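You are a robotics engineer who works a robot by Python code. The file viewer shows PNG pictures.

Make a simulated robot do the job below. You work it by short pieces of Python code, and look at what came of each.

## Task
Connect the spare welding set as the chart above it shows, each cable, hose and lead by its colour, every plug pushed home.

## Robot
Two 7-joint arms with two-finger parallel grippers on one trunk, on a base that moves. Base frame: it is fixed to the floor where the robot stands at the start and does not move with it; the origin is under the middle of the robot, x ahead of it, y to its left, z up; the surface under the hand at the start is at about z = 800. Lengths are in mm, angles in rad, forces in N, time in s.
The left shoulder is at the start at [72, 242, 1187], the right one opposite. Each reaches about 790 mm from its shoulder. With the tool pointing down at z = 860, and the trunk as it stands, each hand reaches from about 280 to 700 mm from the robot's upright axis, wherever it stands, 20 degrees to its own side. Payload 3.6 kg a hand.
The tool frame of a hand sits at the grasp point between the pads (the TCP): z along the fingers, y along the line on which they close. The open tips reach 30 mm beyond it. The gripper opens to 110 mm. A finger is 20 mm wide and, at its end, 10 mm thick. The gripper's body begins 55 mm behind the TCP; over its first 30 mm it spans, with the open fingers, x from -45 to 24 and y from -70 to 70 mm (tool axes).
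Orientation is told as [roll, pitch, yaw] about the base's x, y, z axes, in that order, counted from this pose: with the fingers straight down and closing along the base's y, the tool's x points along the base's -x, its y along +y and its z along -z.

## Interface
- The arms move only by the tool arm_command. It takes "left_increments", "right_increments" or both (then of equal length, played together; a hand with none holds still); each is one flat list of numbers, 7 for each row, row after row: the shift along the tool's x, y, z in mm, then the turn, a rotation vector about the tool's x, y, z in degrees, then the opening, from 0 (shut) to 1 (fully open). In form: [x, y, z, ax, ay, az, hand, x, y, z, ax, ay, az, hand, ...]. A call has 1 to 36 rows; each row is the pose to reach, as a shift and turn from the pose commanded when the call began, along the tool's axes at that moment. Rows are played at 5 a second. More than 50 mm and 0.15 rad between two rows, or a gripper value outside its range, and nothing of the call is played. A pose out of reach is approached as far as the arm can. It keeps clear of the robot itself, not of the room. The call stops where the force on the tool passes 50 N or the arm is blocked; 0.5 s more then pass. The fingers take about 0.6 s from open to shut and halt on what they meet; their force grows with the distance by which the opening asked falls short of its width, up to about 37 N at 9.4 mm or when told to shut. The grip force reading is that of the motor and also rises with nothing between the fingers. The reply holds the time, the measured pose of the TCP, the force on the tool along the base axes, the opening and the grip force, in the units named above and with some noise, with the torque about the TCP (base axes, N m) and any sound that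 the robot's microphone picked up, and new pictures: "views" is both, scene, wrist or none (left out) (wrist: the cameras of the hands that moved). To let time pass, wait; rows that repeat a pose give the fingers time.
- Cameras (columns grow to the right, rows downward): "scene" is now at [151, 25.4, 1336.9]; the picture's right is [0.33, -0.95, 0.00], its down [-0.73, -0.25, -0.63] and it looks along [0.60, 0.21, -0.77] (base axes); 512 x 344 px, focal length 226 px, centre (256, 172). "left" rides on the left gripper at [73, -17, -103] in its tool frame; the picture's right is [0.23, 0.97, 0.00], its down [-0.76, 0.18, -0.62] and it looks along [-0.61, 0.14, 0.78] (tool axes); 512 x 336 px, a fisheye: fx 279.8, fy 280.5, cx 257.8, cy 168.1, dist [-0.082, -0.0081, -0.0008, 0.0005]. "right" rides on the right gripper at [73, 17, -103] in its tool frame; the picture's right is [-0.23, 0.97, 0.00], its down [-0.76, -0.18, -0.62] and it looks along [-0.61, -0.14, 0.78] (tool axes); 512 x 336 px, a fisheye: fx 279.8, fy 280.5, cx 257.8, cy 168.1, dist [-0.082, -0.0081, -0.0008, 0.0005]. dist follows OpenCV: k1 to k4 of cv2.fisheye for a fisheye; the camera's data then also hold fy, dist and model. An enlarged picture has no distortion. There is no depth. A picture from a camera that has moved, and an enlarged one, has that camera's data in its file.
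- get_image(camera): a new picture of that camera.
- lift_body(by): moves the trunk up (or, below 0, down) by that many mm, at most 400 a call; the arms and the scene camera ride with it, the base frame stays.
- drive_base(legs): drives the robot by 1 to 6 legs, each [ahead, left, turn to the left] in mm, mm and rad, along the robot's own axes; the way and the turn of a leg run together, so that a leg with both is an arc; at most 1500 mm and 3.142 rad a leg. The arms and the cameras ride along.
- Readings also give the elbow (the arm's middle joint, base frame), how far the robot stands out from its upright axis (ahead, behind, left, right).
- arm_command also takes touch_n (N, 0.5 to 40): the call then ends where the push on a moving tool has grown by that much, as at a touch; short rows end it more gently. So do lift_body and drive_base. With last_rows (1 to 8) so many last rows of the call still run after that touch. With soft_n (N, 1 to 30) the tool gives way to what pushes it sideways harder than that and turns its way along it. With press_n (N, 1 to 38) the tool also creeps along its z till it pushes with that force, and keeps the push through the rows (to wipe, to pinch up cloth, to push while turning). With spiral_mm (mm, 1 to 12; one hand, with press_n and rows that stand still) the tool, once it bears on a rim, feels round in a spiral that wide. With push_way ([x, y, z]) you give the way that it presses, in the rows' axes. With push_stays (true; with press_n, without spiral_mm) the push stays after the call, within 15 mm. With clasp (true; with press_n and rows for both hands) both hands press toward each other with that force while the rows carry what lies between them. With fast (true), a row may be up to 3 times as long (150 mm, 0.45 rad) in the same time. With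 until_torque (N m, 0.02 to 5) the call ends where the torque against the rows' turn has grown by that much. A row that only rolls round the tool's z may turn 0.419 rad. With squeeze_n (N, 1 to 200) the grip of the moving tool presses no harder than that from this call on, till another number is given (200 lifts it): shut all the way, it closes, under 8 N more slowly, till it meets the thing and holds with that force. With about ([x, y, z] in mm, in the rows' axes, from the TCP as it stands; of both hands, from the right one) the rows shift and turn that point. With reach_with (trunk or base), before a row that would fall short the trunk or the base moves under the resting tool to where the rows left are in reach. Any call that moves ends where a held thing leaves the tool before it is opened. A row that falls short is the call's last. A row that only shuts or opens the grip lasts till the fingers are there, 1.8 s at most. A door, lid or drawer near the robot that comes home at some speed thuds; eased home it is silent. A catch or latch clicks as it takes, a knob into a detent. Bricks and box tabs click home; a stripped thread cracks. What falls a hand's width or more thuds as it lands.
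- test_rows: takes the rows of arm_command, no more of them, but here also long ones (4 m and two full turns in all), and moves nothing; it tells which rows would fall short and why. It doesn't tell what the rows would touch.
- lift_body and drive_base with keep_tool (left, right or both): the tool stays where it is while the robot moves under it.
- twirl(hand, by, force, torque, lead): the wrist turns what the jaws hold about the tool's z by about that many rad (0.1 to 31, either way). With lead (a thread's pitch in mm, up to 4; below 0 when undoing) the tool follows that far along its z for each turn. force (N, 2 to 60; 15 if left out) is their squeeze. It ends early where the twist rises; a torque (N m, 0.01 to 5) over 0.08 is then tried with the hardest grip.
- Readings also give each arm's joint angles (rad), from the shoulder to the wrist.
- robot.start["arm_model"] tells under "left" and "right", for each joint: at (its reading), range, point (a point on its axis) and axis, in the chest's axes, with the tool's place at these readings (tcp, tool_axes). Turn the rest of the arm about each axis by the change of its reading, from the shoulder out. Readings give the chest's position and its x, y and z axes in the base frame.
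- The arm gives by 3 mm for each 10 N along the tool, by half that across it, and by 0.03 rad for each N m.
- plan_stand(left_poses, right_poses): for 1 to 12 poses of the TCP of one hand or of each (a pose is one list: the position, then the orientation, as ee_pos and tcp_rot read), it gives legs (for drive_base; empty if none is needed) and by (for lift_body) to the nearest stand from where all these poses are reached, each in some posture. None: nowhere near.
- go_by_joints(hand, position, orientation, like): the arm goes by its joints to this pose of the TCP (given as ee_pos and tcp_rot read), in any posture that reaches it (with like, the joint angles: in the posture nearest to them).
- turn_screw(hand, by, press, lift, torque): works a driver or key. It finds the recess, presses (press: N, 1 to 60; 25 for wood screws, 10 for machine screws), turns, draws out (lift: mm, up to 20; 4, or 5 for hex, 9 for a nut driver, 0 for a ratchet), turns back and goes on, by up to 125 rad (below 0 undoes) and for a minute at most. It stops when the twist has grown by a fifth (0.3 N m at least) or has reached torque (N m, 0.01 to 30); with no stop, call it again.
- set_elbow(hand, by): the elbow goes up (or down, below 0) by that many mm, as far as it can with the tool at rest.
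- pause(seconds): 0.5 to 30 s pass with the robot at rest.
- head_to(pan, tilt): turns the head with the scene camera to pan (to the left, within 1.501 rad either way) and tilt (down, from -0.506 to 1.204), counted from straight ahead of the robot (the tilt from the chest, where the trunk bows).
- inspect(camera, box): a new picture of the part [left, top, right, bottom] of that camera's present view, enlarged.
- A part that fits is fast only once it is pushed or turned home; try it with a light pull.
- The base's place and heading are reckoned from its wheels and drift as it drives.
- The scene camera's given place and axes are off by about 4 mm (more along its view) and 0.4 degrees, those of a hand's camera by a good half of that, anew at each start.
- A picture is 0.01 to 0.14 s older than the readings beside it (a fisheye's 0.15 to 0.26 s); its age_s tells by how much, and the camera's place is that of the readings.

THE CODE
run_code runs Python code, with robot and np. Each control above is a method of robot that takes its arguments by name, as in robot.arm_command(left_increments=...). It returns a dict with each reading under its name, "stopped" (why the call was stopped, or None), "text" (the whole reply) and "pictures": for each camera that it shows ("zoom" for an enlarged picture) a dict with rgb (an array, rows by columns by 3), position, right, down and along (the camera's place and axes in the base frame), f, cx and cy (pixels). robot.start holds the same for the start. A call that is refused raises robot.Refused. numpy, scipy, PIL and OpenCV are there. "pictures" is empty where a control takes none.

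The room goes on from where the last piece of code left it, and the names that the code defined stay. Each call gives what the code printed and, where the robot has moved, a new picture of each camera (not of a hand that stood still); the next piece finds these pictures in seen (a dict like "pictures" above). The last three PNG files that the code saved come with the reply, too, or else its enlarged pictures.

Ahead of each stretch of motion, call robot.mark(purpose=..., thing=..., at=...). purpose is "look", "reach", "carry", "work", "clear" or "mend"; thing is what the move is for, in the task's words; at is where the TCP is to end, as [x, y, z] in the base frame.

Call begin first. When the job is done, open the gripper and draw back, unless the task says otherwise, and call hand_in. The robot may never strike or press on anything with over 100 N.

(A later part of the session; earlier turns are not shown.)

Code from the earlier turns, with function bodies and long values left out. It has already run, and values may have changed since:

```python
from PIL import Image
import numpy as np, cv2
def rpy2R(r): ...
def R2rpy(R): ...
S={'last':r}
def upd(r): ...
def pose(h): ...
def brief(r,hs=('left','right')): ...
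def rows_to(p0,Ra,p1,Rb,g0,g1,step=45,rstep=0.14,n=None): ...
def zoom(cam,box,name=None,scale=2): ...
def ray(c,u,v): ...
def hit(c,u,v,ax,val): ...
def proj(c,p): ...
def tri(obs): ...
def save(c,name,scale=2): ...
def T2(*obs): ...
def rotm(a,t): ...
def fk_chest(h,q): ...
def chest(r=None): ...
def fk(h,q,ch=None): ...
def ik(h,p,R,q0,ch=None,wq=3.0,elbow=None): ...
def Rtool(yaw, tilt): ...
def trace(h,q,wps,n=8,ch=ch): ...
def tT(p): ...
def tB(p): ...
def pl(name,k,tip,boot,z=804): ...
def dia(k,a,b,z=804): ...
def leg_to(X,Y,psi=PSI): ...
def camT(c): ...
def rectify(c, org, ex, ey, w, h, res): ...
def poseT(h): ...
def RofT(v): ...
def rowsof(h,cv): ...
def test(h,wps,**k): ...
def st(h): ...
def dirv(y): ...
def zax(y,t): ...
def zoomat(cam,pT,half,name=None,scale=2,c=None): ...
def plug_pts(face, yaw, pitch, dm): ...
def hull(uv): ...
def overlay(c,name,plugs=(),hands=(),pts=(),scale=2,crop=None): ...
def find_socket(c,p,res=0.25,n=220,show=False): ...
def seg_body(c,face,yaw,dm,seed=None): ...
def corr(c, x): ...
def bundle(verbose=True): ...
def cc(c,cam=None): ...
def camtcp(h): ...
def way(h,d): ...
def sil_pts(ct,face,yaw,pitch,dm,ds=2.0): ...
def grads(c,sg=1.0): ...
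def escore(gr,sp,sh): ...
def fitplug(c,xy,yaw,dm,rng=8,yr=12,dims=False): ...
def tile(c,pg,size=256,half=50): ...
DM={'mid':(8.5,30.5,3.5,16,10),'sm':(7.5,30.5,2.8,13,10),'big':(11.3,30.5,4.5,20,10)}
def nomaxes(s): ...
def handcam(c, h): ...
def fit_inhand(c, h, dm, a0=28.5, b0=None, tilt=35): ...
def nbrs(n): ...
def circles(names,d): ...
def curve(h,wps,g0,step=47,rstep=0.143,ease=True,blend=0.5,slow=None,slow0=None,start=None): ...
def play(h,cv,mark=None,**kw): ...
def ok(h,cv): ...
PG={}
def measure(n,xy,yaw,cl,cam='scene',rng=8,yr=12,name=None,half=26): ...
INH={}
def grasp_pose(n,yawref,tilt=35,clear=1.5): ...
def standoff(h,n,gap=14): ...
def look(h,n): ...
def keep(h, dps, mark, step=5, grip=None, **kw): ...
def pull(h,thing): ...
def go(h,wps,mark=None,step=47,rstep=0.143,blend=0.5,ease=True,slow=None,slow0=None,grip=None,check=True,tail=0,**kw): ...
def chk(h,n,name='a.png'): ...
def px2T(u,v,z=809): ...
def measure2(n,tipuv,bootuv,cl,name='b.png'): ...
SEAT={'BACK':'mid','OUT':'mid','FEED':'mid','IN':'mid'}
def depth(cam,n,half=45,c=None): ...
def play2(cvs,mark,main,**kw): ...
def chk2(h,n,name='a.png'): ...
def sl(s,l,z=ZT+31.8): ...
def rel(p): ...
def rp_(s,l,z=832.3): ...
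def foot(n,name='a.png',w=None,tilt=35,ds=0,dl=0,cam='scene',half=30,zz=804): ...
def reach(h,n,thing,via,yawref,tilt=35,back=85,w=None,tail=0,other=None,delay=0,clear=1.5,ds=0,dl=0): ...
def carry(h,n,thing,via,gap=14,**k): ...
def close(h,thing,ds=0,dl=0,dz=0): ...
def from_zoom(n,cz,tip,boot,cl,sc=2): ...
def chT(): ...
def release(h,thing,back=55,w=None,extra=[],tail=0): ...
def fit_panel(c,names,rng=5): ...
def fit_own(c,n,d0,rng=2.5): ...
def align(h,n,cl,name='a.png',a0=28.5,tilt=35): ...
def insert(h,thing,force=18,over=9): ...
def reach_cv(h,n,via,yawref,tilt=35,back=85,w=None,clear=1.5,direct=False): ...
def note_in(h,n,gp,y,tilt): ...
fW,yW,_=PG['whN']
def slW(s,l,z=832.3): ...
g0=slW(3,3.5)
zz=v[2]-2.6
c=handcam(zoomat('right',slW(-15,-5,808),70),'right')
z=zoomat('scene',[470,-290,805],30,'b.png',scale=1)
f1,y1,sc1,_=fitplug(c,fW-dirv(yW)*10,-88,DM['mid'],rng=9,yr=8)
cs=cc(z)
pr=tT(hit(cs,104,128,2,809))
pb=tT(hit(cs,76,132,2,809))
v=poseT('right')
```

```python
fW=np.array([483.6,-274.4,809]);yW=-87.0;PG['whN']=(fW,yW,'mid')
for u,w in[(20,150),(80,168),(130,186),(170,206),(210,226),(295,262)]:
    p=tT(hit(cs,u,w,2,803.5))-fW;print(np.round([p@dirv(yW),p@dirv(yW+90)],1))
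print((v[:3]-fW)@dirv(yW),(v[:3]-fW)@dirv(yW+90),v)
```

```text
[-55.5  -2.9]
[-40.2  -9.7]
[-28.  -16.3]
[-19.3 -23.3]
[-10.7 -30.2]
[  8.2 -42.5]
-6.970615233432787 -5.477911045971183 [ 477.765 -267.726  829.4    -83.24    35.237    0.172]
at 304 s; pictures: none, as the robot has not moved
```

```python
zz=v[2]+2.3
r=go('right',[[*slW(-8,0.5,zz),yW,35,27],[*slW(-29,0.8,zz),yW,35,24.5]],mark=('reach','white hose, second plug'),step=4.8,touch_n=8,tail=2)
c=handcam(zoomat('right',slW(-15,-3,808),70),'right')
f1,y1,sc1,_=fitplug(c,fW,yW,DM['mid'],rng=6,yr=6);v=poseT('right');print(f1,y1,sc1,(f1-v[:3])@dirv(v[3]),(f1-v[:3])@dirv(v[3]+90))
overlay(c,'a.png',[(f1,y1,0,DM['mid'])],[('right',25)],scale=1);
z=zoomat('scene',[480,-270,805],26);overlay(cc(z),'b.png',[(f1,y1,0,DM['mid'])],scale=1);
```

```text
t 305.6 right [ 481.6 -245.6  832.3  -86.8   35.     0.2] F [ 0.4 -0.7 -0.3] w 24.8 gf 0.1 q [ 1.79  0.78 -2.37  1.8  -2.53  1.65 -0.92] el [ 345. -304. 1187.] []
[ 483.339 -269.88   809.   ] -87.97116323880346 1.446965955175195 24.29251197380247 0.4202267849752504
at 306 s; pictures: scene, right, a.png, b.png
```

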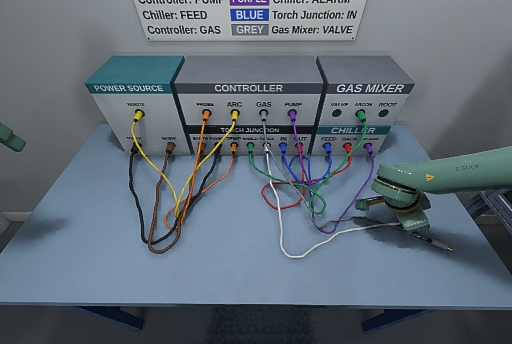

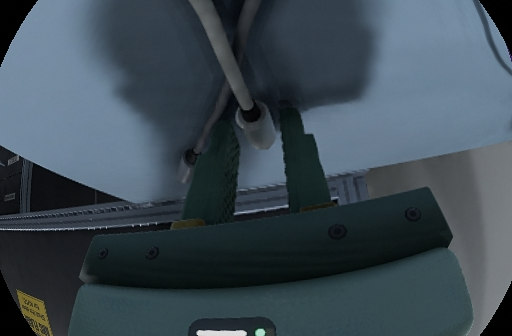

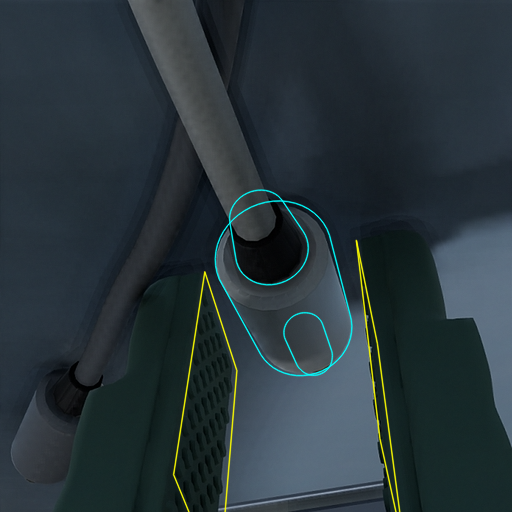

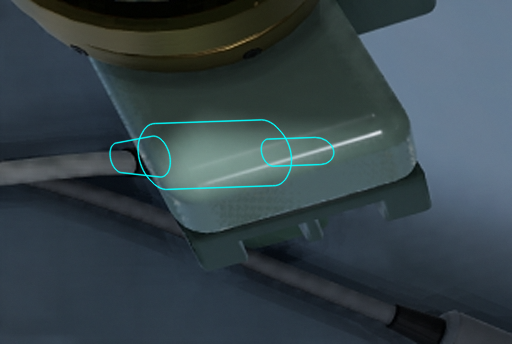

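```python
v=poseT('right')
keep('right',[-dirv(v[3])*6+dirv(v[3]+90)*0.8,-dirv(v[3])*6.01+dirv(v[3]+90)*0.8,-dirv(v[3])*6.02+dirv(v[3]+90)*0.8],('reach','white hose, second plug'),step=4)
c=handcam(zoomat('right',slW(-20,-3,808),70),'right')
f1,y1,sc1,_=fitplug(c,f1,y1,DM['mid'],rng=4,yr=4);v=poseT('right');print(f1,y1,sc1,(f1-v[:3])@dirv(v[3]),(f1-v[:3])@dirv(v[3]+90))
overlay(c,'a.png',[(f1,y1,0,DM['mid'])],[('right',25)],scale=1);
```

```text
t 306.6 right [ 481.6 -240.7  833.7  -86.8   35.     0.2] F [-0.1 -0.5 -0.2] w 24.8 gf 0.0 q [ 1.79  0.77 -2.36  1.8  -2.53  1.66 -0.91] el [ 350. -302. 1185.] []
[ 483.461 -269.427  809.   ] -86.02088516241079 2.1917822715212845 28.802985331594787 0.26923923012687745
at 307 s; pictures: scene, right, a.png
```

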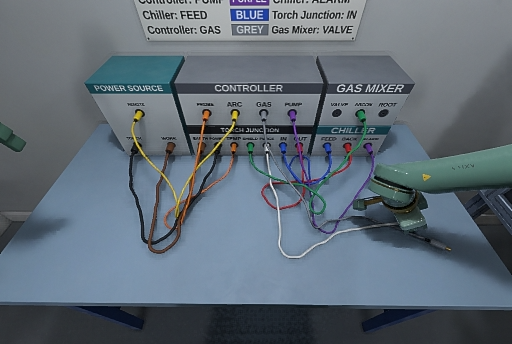

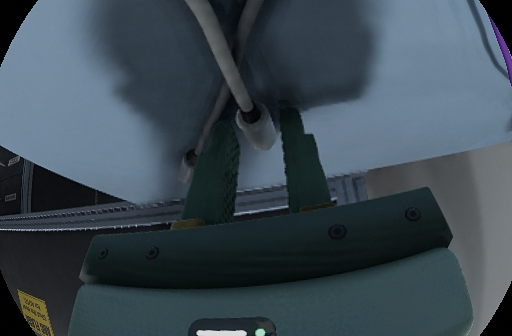

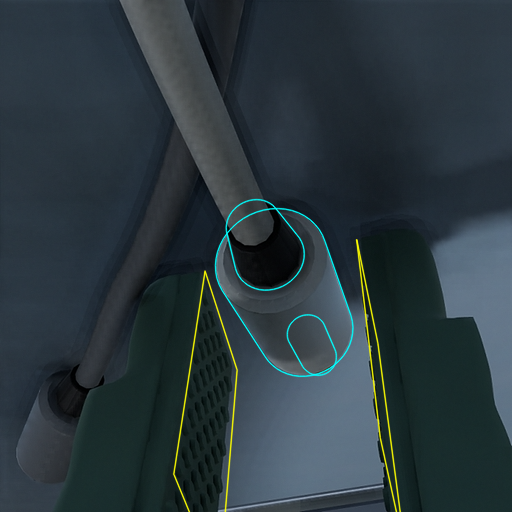

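```python
INH['right']=dict(n='whN',cl='mid',a=28.0,b=23.8,tilt=35)
r=play('right',np.array([[*poseT('right'),0]]),('reach','white hose, second plug'))
assert abs(r['right_grip_width']-15.4)<0.8
carry('right','ROOT','white hose to Gas Mixer ROOT',[[490,-235,950,-82,35,0],[610,-218,1015,-5,35,0]])
v=poseT('right');cp=handcam(zoomat('right',v[:3]+dirv(v[3])*25-[0,0,22],50),'right')
for a0 in(23,25,27,29,31,33): 
    x,pg,s=fit_inhand(cp,'right',DM['mid'],a0=a0);print(a0,np.round(x,1),round(s,3))
```

```text
t 307.3 right [ 481.2 -240.7  833.4  -86.8   35.     0.1] F [-0.4  0.3  1.1] w 15.3 gf 36.7 q [ 1.78  0.77 -2.36  1.8  -2.53  1.66 -0.91] el [ 349. -303. 1184.] []
t 310.6 right [ 679.1 -215.7  991.9   -0.7   35.2    0.1] F [-0.   0.3 -1.1] w 15.3 gf 37.2 q [ 2.    0.9  -2.13  1.52 -2.05  0.88 -2.58] el [ 320. -330. 1234.] []
panel [ 1.4 -0.2 -0.6] own [ 1.4 -0.2 -0.9] sc 26.7 12.9 | in hand lat,below,pitch [-0.1 25.2 -0.7] sc 2.0 | plug yaw,pitch -0.6 -0.5 | move [-0.  -0.5  2.5] face gap 29.5
23 [ 0.8 23.  -4.1] 1.478
25 [ 0.6 23.6 -0.2] 1.585
27 [ 0.4 24.4 -1.7] 1.795
29 [-0.1 25.  -0.3] 1.898
31 [-0.4 25.8  0.5] 1.904
33 [-0.7 26.4  2.2] 1.743
at 311 s; pictures: scene, right, a.png
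```

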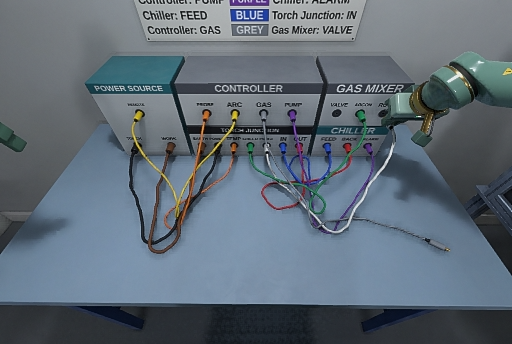

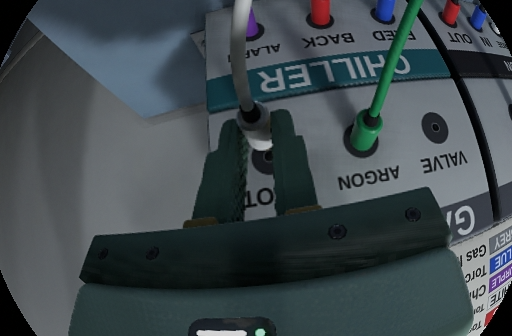

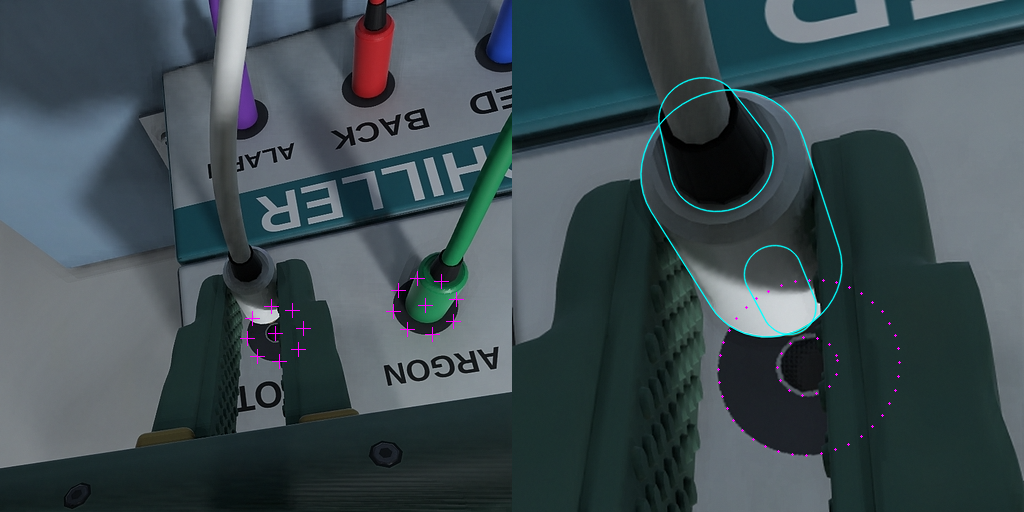

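```python
if insert('right','white plug in Gas Mixer ROOT') and pull('right','white plug'):
    SEAT['ROOT']='mid'
    release('right','white plug in Gas Mixer ROOT')
    ts=[depth('right','ROOT'),measure2('gyR',(448,250),(429,241),'sm',None)[32:288,32:288]]
    Image.fromarray(np.hstack([foot('gyR',None),np.vstack(ts)])).save('b.png')
```

```text
t 313.3 right [ 706.4 -216.4  995.    -0.8   34.4    0.2] F [-5.6 -1.6  0.6] w 15.3 gf 37.5 q [ 1.95  0.82 -2.09  1.35 -1.93  0.88 -2.7 ] el [ 337. -310. 1231.] ['heard: snap', "stopped in row 10 (right hand): the force on the tool changed by as much as was asked; the commanded pose now lies on the row's line, as far along as the tool got"]
went 27.3 of 27.7 True
t 314.6 right [ 706.2 -216.4  994.6   -0.7   35.2    0.2] F [ 1.5  1.6 -1.4] w 15.3 gf 37.2 q [ 1.95  0.83 -2.09  1.36 -1.95  0.87 -2.68] el [ 334. -314. 1230.] ["stopped in row 4 (right hand): the force on the tool changed by as much as was asked; the commanded pose now lies on the row's line, as far along as the tool got"]
held moved -0.2
t 316.1 right [ 673.6 -215.4 1039.7   -0.7   35.2    0.2] F [-0.3 -0.4  0.7] w 27.4 gf 0.0 q [ 2.1   0.93 -2.11  1.55 -2.    0.99 -2.66] el [ 309. -336. 1252.] []
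ROOT gap 0.25 sc 2.0 shift 0.8 0.5
gyR [ 416.3 -311.6  808. ] yaw -122.1 sc 2.28
gyR [ 416.3 -311.6  808. ] yaw -122.0 sc 2.28
at 316 s; pictures: scene, right, b.png
```

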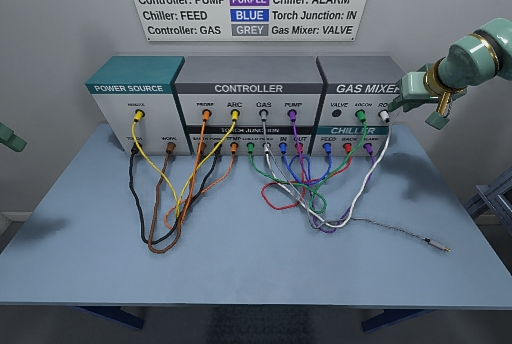

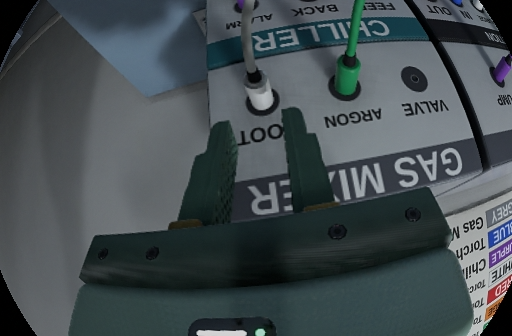

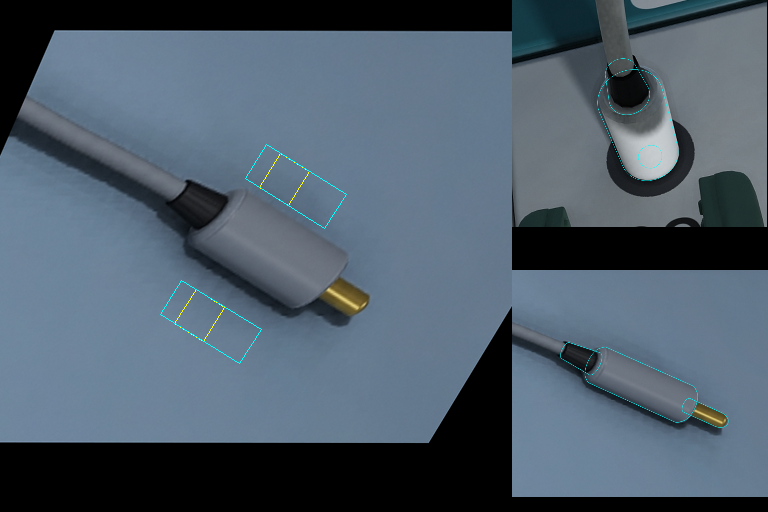

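```python
reach('right','gyR','grey lead, second plug',[[540,-265,1030,-65,35,30]],-122,tail=1)
chk2('right','gyR')
```

```text
t 320.0 right [ 431.8 -287.9  834.3 -122.4   35.4   -0.1] F [-0.1  0.7 -0.7] w 29.5 gf 0.0 q [ 1.68  0.94 -2.2   1.7  -2.4   1.86 -0.75] el [ 310. -339. 1167.] []
along 28.3 lat -0.6 below 26.3
at 320 s; pictures: scene, right, a.png
```

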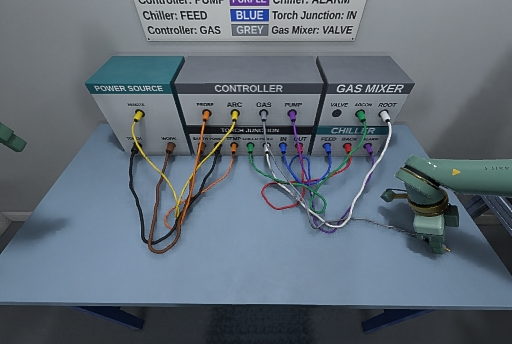

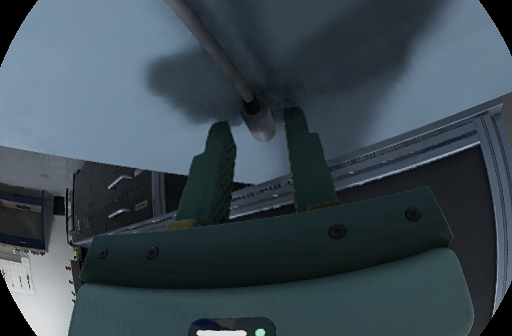

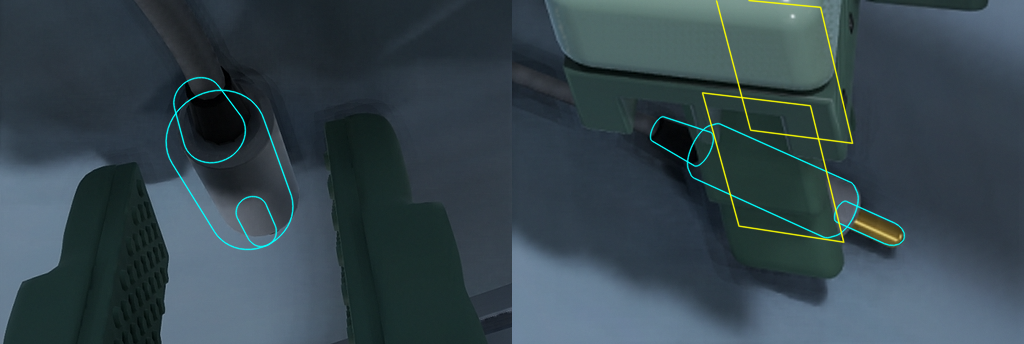

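```python
INH['right'].update(a=28.3,b=26.6)
close('right','grey lead, second plug',ds=-1.5,dl=0,dz=-2.3)
carry('right','VALVE','grey lead to Gas Mixer VALVE',[[440,-270,960,-118,35,0],[530,-160,1050,-55,35,0],[620,-90,1030,-3,35,0]]);
```

```text
t 320.7 right [ 431.8 -287.3  832.7 -122.3   35.5   -0.1] F [-0.2 -1.4  1.7] w 13.4 gf 37.4 q [ 1.67  0.93 -2.19  1.69 -2.4   1.86 -0.75] el [ 313. -338. 1163.] []
t 324.9 right [679.1 -85.8 995.   -0.5  35.4   0.1] F [-1.1 -0.3 -1. ] w 13.4 gf 37.1 q [ 1.96  0.65 -2.07  1.58 -2.24  1.04 -2.26] el [ 369. -272. 1238.] []
panel [ 2.1 -0.3 -1. ] own [ 2.1 -0.8 -1.3] sc 24.6 12.3 | in hand lat,below,pitch [-0.3 27.2  0.1] sc 1.8 | plug yaw,pitch -0.4 0.4 | move [-0.  -0.6  0.8] face gap 29.5
at 325 s; pictures: scene, right, a.png
```

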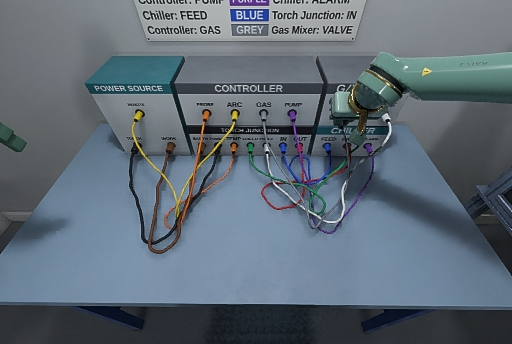

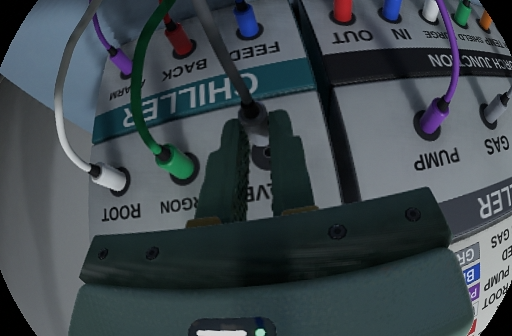

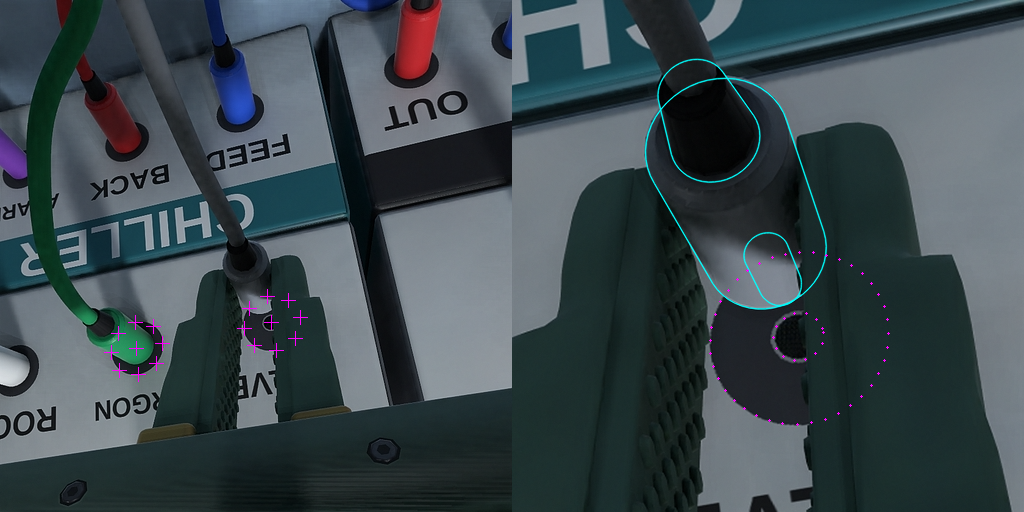

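```python
v=poseT('right');cp=handcam(zoomat('right',v[:3]+dirv(v[3])*25-[0,0,22],50),'right')
res=[]
for a0 in(23,25,27,29,31,33): 
    x,pg,s=fit_inhand(cp,'right',DM['sm'],a0=a0,b0=26);print(a0,np.round(x,1),round(s,3));res.append((s,a0))
assert max(res)[1]>=27
if insert('right','grey plug in Gas Mixer VALVE') and pull('right','grey plug'):
    SEAT['VALVE']='sm';print('ok')
```

```text
23 [ 1.2 24.  -0.7] 1.206
25 [ 0.5 25.  -3.3] 1.456
27 [ 0.4 25.7 -1.2] 1.496
29 [ 0.  26.4 -0. ] 1.695
31 [-0.3 27.2  0.9] 1.755
33 [-0.6 27.8  2.5] 1.655
t 327.7 right [708.3 -85.2 997.6  -0.6  32.3  -0.1] F [-8.2 -2.7  1.8] w 13.4 gf 36.7 q [ 1.93  0.57 -2.04  1.38 -2.08  1.05 -2.45] el [ 382. -246. 1238.] ['heard: snap', "stopped in row 10 (right hand): the force on the tool changed by as much as was asked; the commanded pose now lies on the row's line, as far along as the tool got"]
went 28.3 of 27.7 True
t 328.9 right [707.7 -87.7 997.2  -0.7  33.3   0.1] F [ 1.3 -4.  -0.6] w 13.4 gf 36.7 q [ 1.93  0.58 -2.04  1.4  -2.1   1.03 -2.42] el [ 377. -251. 1235.] ["stopped in row 4 (right hand): the force on the tool changed by as much as was asked; the commanded pose now lies on the row's line, as far along as the tool got"]
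held moved -0.5
ok
at 329 s; pictures: scene, right, 749_zoom.png
```

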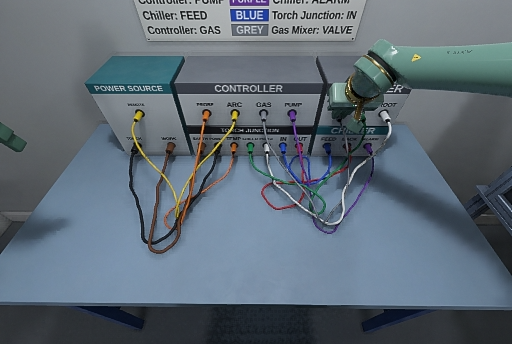

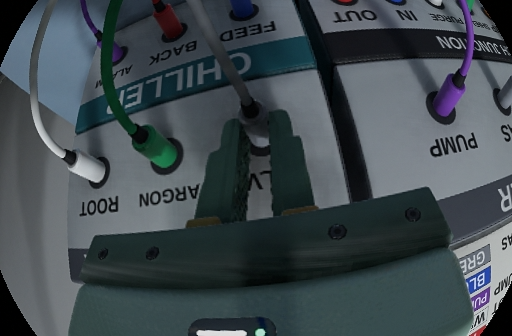

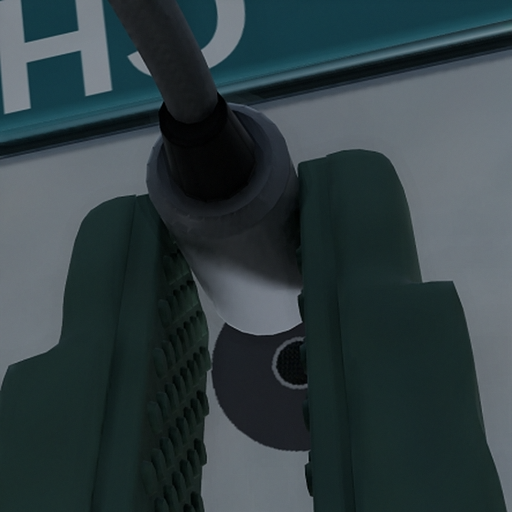

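```python
v=poseT('right')
go('right',[[*(v[:3]-zax(v[3],v[4])*90),v[3],v[4],27],[470,-250,1110,0,12,80]],mark=('clear','grey plug in Gas Mixer VALVE'),grip=26,slow0=(50,15),tail=1)
order=['REMOTE','PROBE','ARC','GAS','PUMP','VALVE','ARGON','ROOT','TORCH','WORK','EARTH','POWER','TEMP','SHIELD','PURGE','IN','OUT','FEED','BACK','ALARM']
ts=[depth('scene',n) for n in order]
ts=[cv2.putText(cv2.resize(t,(204,204),interpolation=cv2.INTER_AREA),n,(4,198),cv2.FONT_HERSHEY_SIMPLEX,0.5,(255,255,0),1) for t,n in zip(ts,order)]
Image.fromarray(np.vstack([np.hstack(ts[i:i+5]) for i in range(0,20,5)])).save('a.png')
zoom('scene',[110,85,270,192],'b.png');zoom('scene',[245,85,405,192],'c.png')
print(S['last']['text'])
```

```text
11 rows: right hand would fall short: row 10, 11 (row 10: joint 3, 7 at its end (1 is at the shoulder); short by 5.0 mm and 0.017 rad; another posture of the arm reaches the last pose; with reach_with the robot looks for a place from which the rows are in reach)
Traceback (most recent call last):
  File "code114", line 3, in <module>
    go('right',[[*(v[:3]-zax(v[3],v[4])*90),v[3],v[4],27],[470,-250,1110,0,12,80]],mark=('clear','grey plug in Gas Mixer VALVE'),grip=26,slow0=(50,15),tail=1)
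    ~~^^^^^^^^^^^^^^^^^^^^^^^^^^^^^^^^^^^^^^^^^^^^^^^^^^^^^^^^^^^^^^^^^^^^^^^^^^^^^^^^^^^^^^^^^^^^^^^^^^^^^^^^^^^^^^^^^^^^^^^^^^^^^^^^^^^^^^^^^^^^^^^^^^^^^^^^
  File "code33", line 8, in go
    if check: assert ok(h,cv),'out of reach'
                     ~~^^^^^^
AssertionError: out of reach
at 329 s; pictures: scene
```

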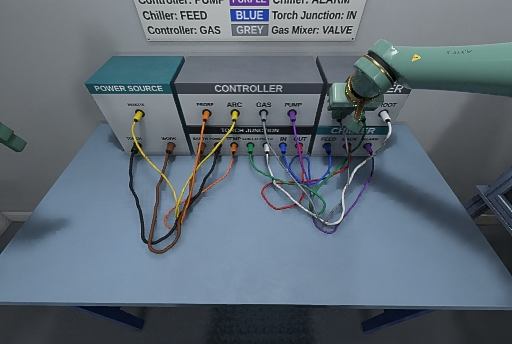

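```python
v=poseT('right')
go('right',[[*(v[:3]-zax(v[3],v[4])*90),v[3],v[4],27],[480,-270,1080,-40,20,80]],mark=('clear','grey plug in Gas Mixer VALVE'),grip=26,slow0=(50,15),tail=1)
order=['REMOTE','PROBE','ARC','GAS','PUMP','VALVE','ARGON','ROOT','TORCH','WORK','EARTH','POWER','TEMP','SHIELD','PURGE','IN','OUT','FEED','BACK','ALARM']
ts=[depth('scene',n) for n in order]
ts=[cv2.putText(cv2.resize(t,(204,204),interpolation=cv2.INTER_AREA),n,(4,198),cv2.FONT_HERSHEY_SIMPLEX,0.5,(255,255,0),1) for t,n in zip(ts,order)]
Image.fromarray(np.vstack([np.hstack(ts[i:i+5]) for i in range(0,20,5)])).save('a.png')
zoom('scene',[110,78,270,185],'b.png');zoom('scene',[245,78,405,185],'c.png')
print(S['last']['text'])
```

```text
t 331.8 right [ 481.7 -267.2 1080.9  -39.6   19.8    0.1] F [ 0.2 -0.6 -1. ] w 79.8 gf 0.1 q [ 2.51  1.3  -2.23  2.09 -2.27  1.84 -2.3 ] el [ 195. -397. 1254.] []
REMOTE gap 0.50 sc 3.8 shift 0.0 0.0
PROBE gap 0.50 sc 3.3 shift -0.2 0.2
ARC gap 0.50 sc 3.9 shift -0.2 0.2
GAS gap 0.75 sc 2.3 shift 0.0 0.0
PUMP gap 0.75 sc 3.2 shift 0.0 0.0
VALVE gap 0.50 sc 2.3 shift -0.2 0.0
ARGON gap 0.00 sc 2.1 shift -0.2 0.0
ROOT gap 0.00 sc 2.0 shift -0.2 0.0
TORCH gap 0.75 sc 1.5 shift -0.2 0.2
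WORK gap 0.50 sc 2.2 shift 0.0 0.0
EARTH gap 0.50 sc 2.0 shift 0.0 0.0
POWER gap 1.25 sc 1.1 shift -0.2 0.2
TEMP gap 0.50 sc 3.1 shift -0.2 0.2
SHIELD gap 0.25 sc 2.8 shift 0.0 0.0
PURGE gap 0.75 sc 1.9 shift 0.0 0.2
IN gap 0.00 sc 2.8 shift 0.0 0.2
OUT gap 0.50 sc 3.0 shift -0.2 0.0
FEED gap -0.25 sc 3.4 shift -0.2 -0.2
BACK gap -0.25 sc 1.8 shift -0.2 0.0
ALARM gap 0.25 sc 3.1 shift -0.2 -0.2
t: 331.8
left_ee_pos: [368.5, 650.6, 1110.3]
left_tcp_rot: [0.003, -0.211, 0.162]
left_contact_force: [1.2, 1.1, 0.2]
left_moment: [0.01, 0.02, -0.03]
left_grip_width: 80.3
left_grip_force: 0.0
left_joint angles: [1.885, 1.429, -1.4, 1.913, 2.323, -2.094, 1.194]
left_elbow: [64.2, 707.0, 1206.9]
right_ee_pos: [519.2, -184.0, 1080.9]
right_tcp_rot: [0.002, -0.346, -0.525]
right_contact_force: [0.3, -0.6, -1.0]
right_moment: [0.01, -0.01, 0.02]
right_grip_width: 79.8
right_grip_force: 0.1
right_joint angles: [2.513, 1.3, -2.234, 2.086, -2.267, 1.84, -2.304]
right_elbow: [258.2, -358.9, 1254.1]
right joints allow a turn about the tool's z of: [5.411, -0.698]
trunk travel left (down, up): [-305.0, 458.0]
robot x, y, heading: [13.1, 143.1, 0.161]
stands out: [490.0, 300.0, 611.0, 608.0]
chest position: [63.6, 152.8, 1191.0]
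chest axes: [[0.9759, 0.1639, -0.1438], [-0.1657, 0.9862, 0.0], [0.1418, 0.0238, 0.9896]]
head pan, tilt: [0.002, 0.852]
stops so far: 1
at 332 s; pictures: scene, right, a.png, b.png, c.png
```

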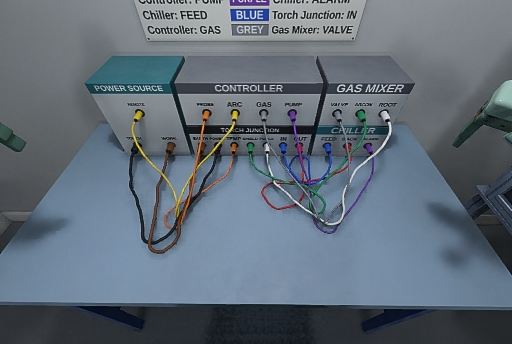

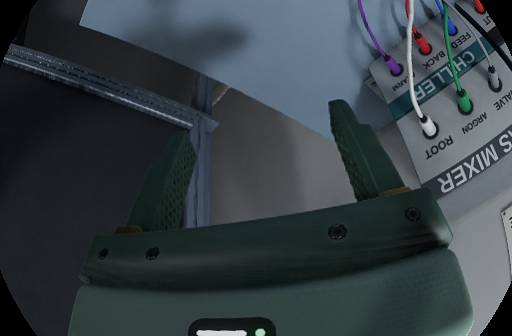

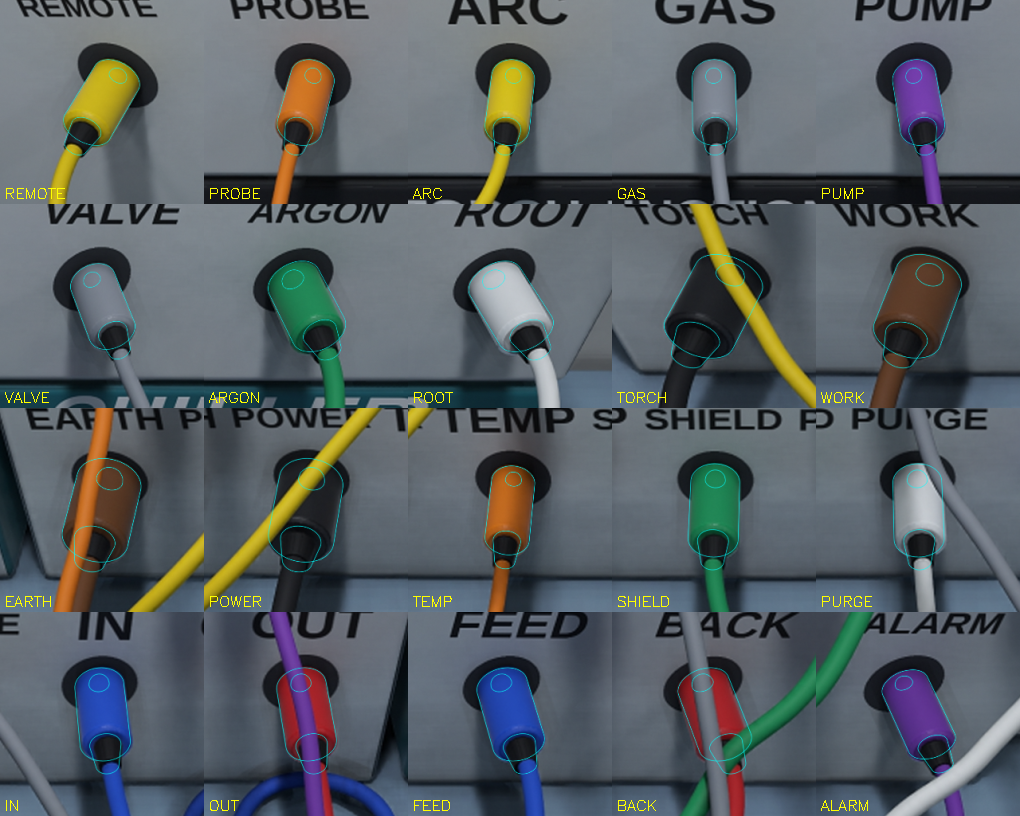

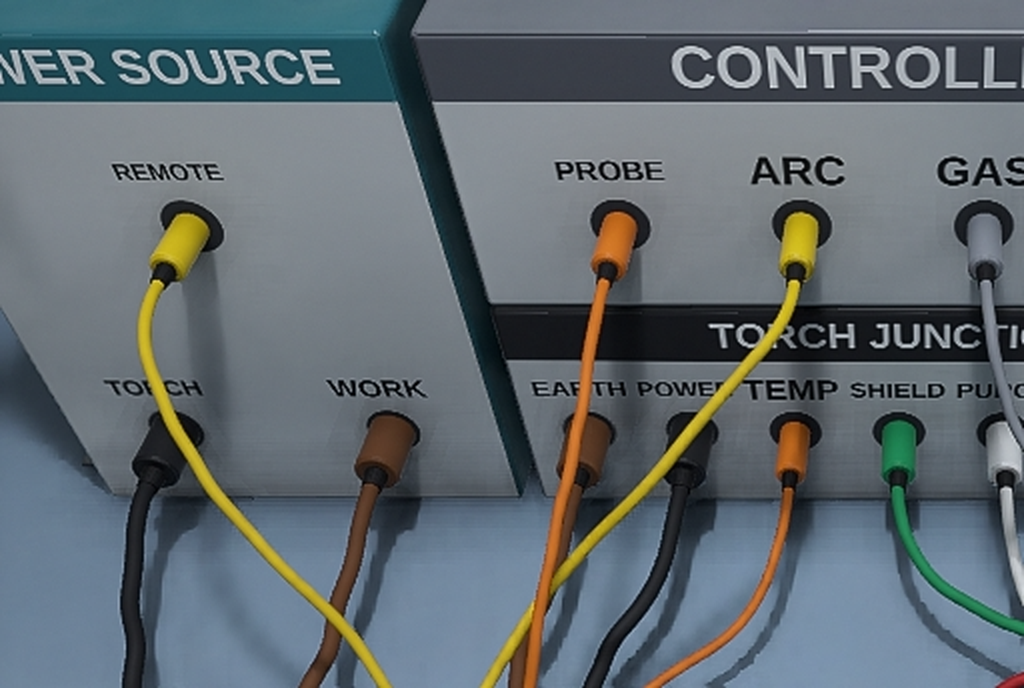

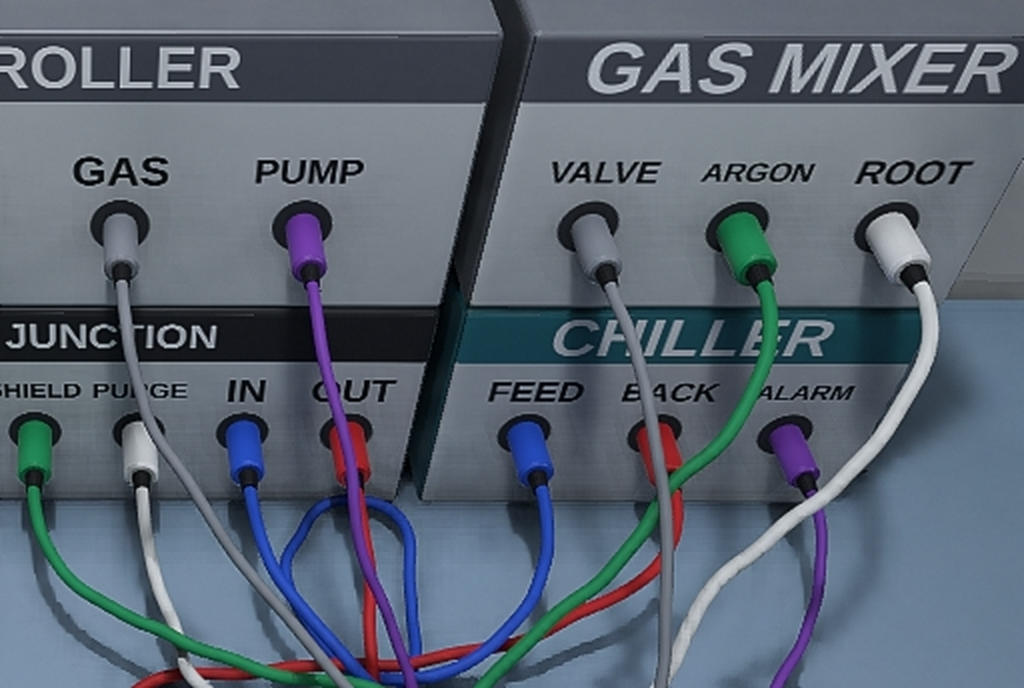

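```python
ts=[depth('left',n,half=28) for n in('TORCH','POWER','EARTH')]
Image.fromarray(np.hstack(ts)).resize((1152,384),Image.LANCZOS).save('a.png')
```

```text
TORCH gap 1.00 sc 1.6 shift 1.8 0.0
POWER gap -2.75 sc 1.7 shift 4.2 -0.5
EARTH gap 0.25 sc 2.4 shift 4.0 -0.2
at 332 s; pictures: a.png
```

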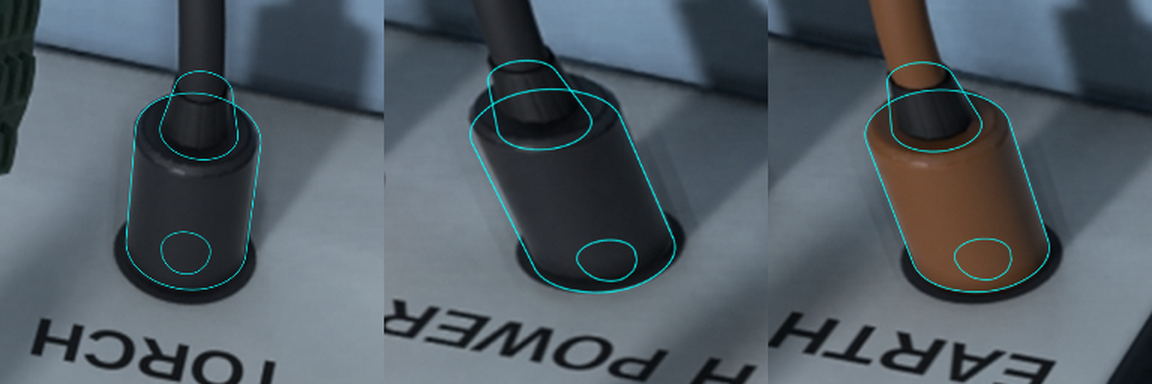

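Request:
hand_in()

```text
Handed in.
```

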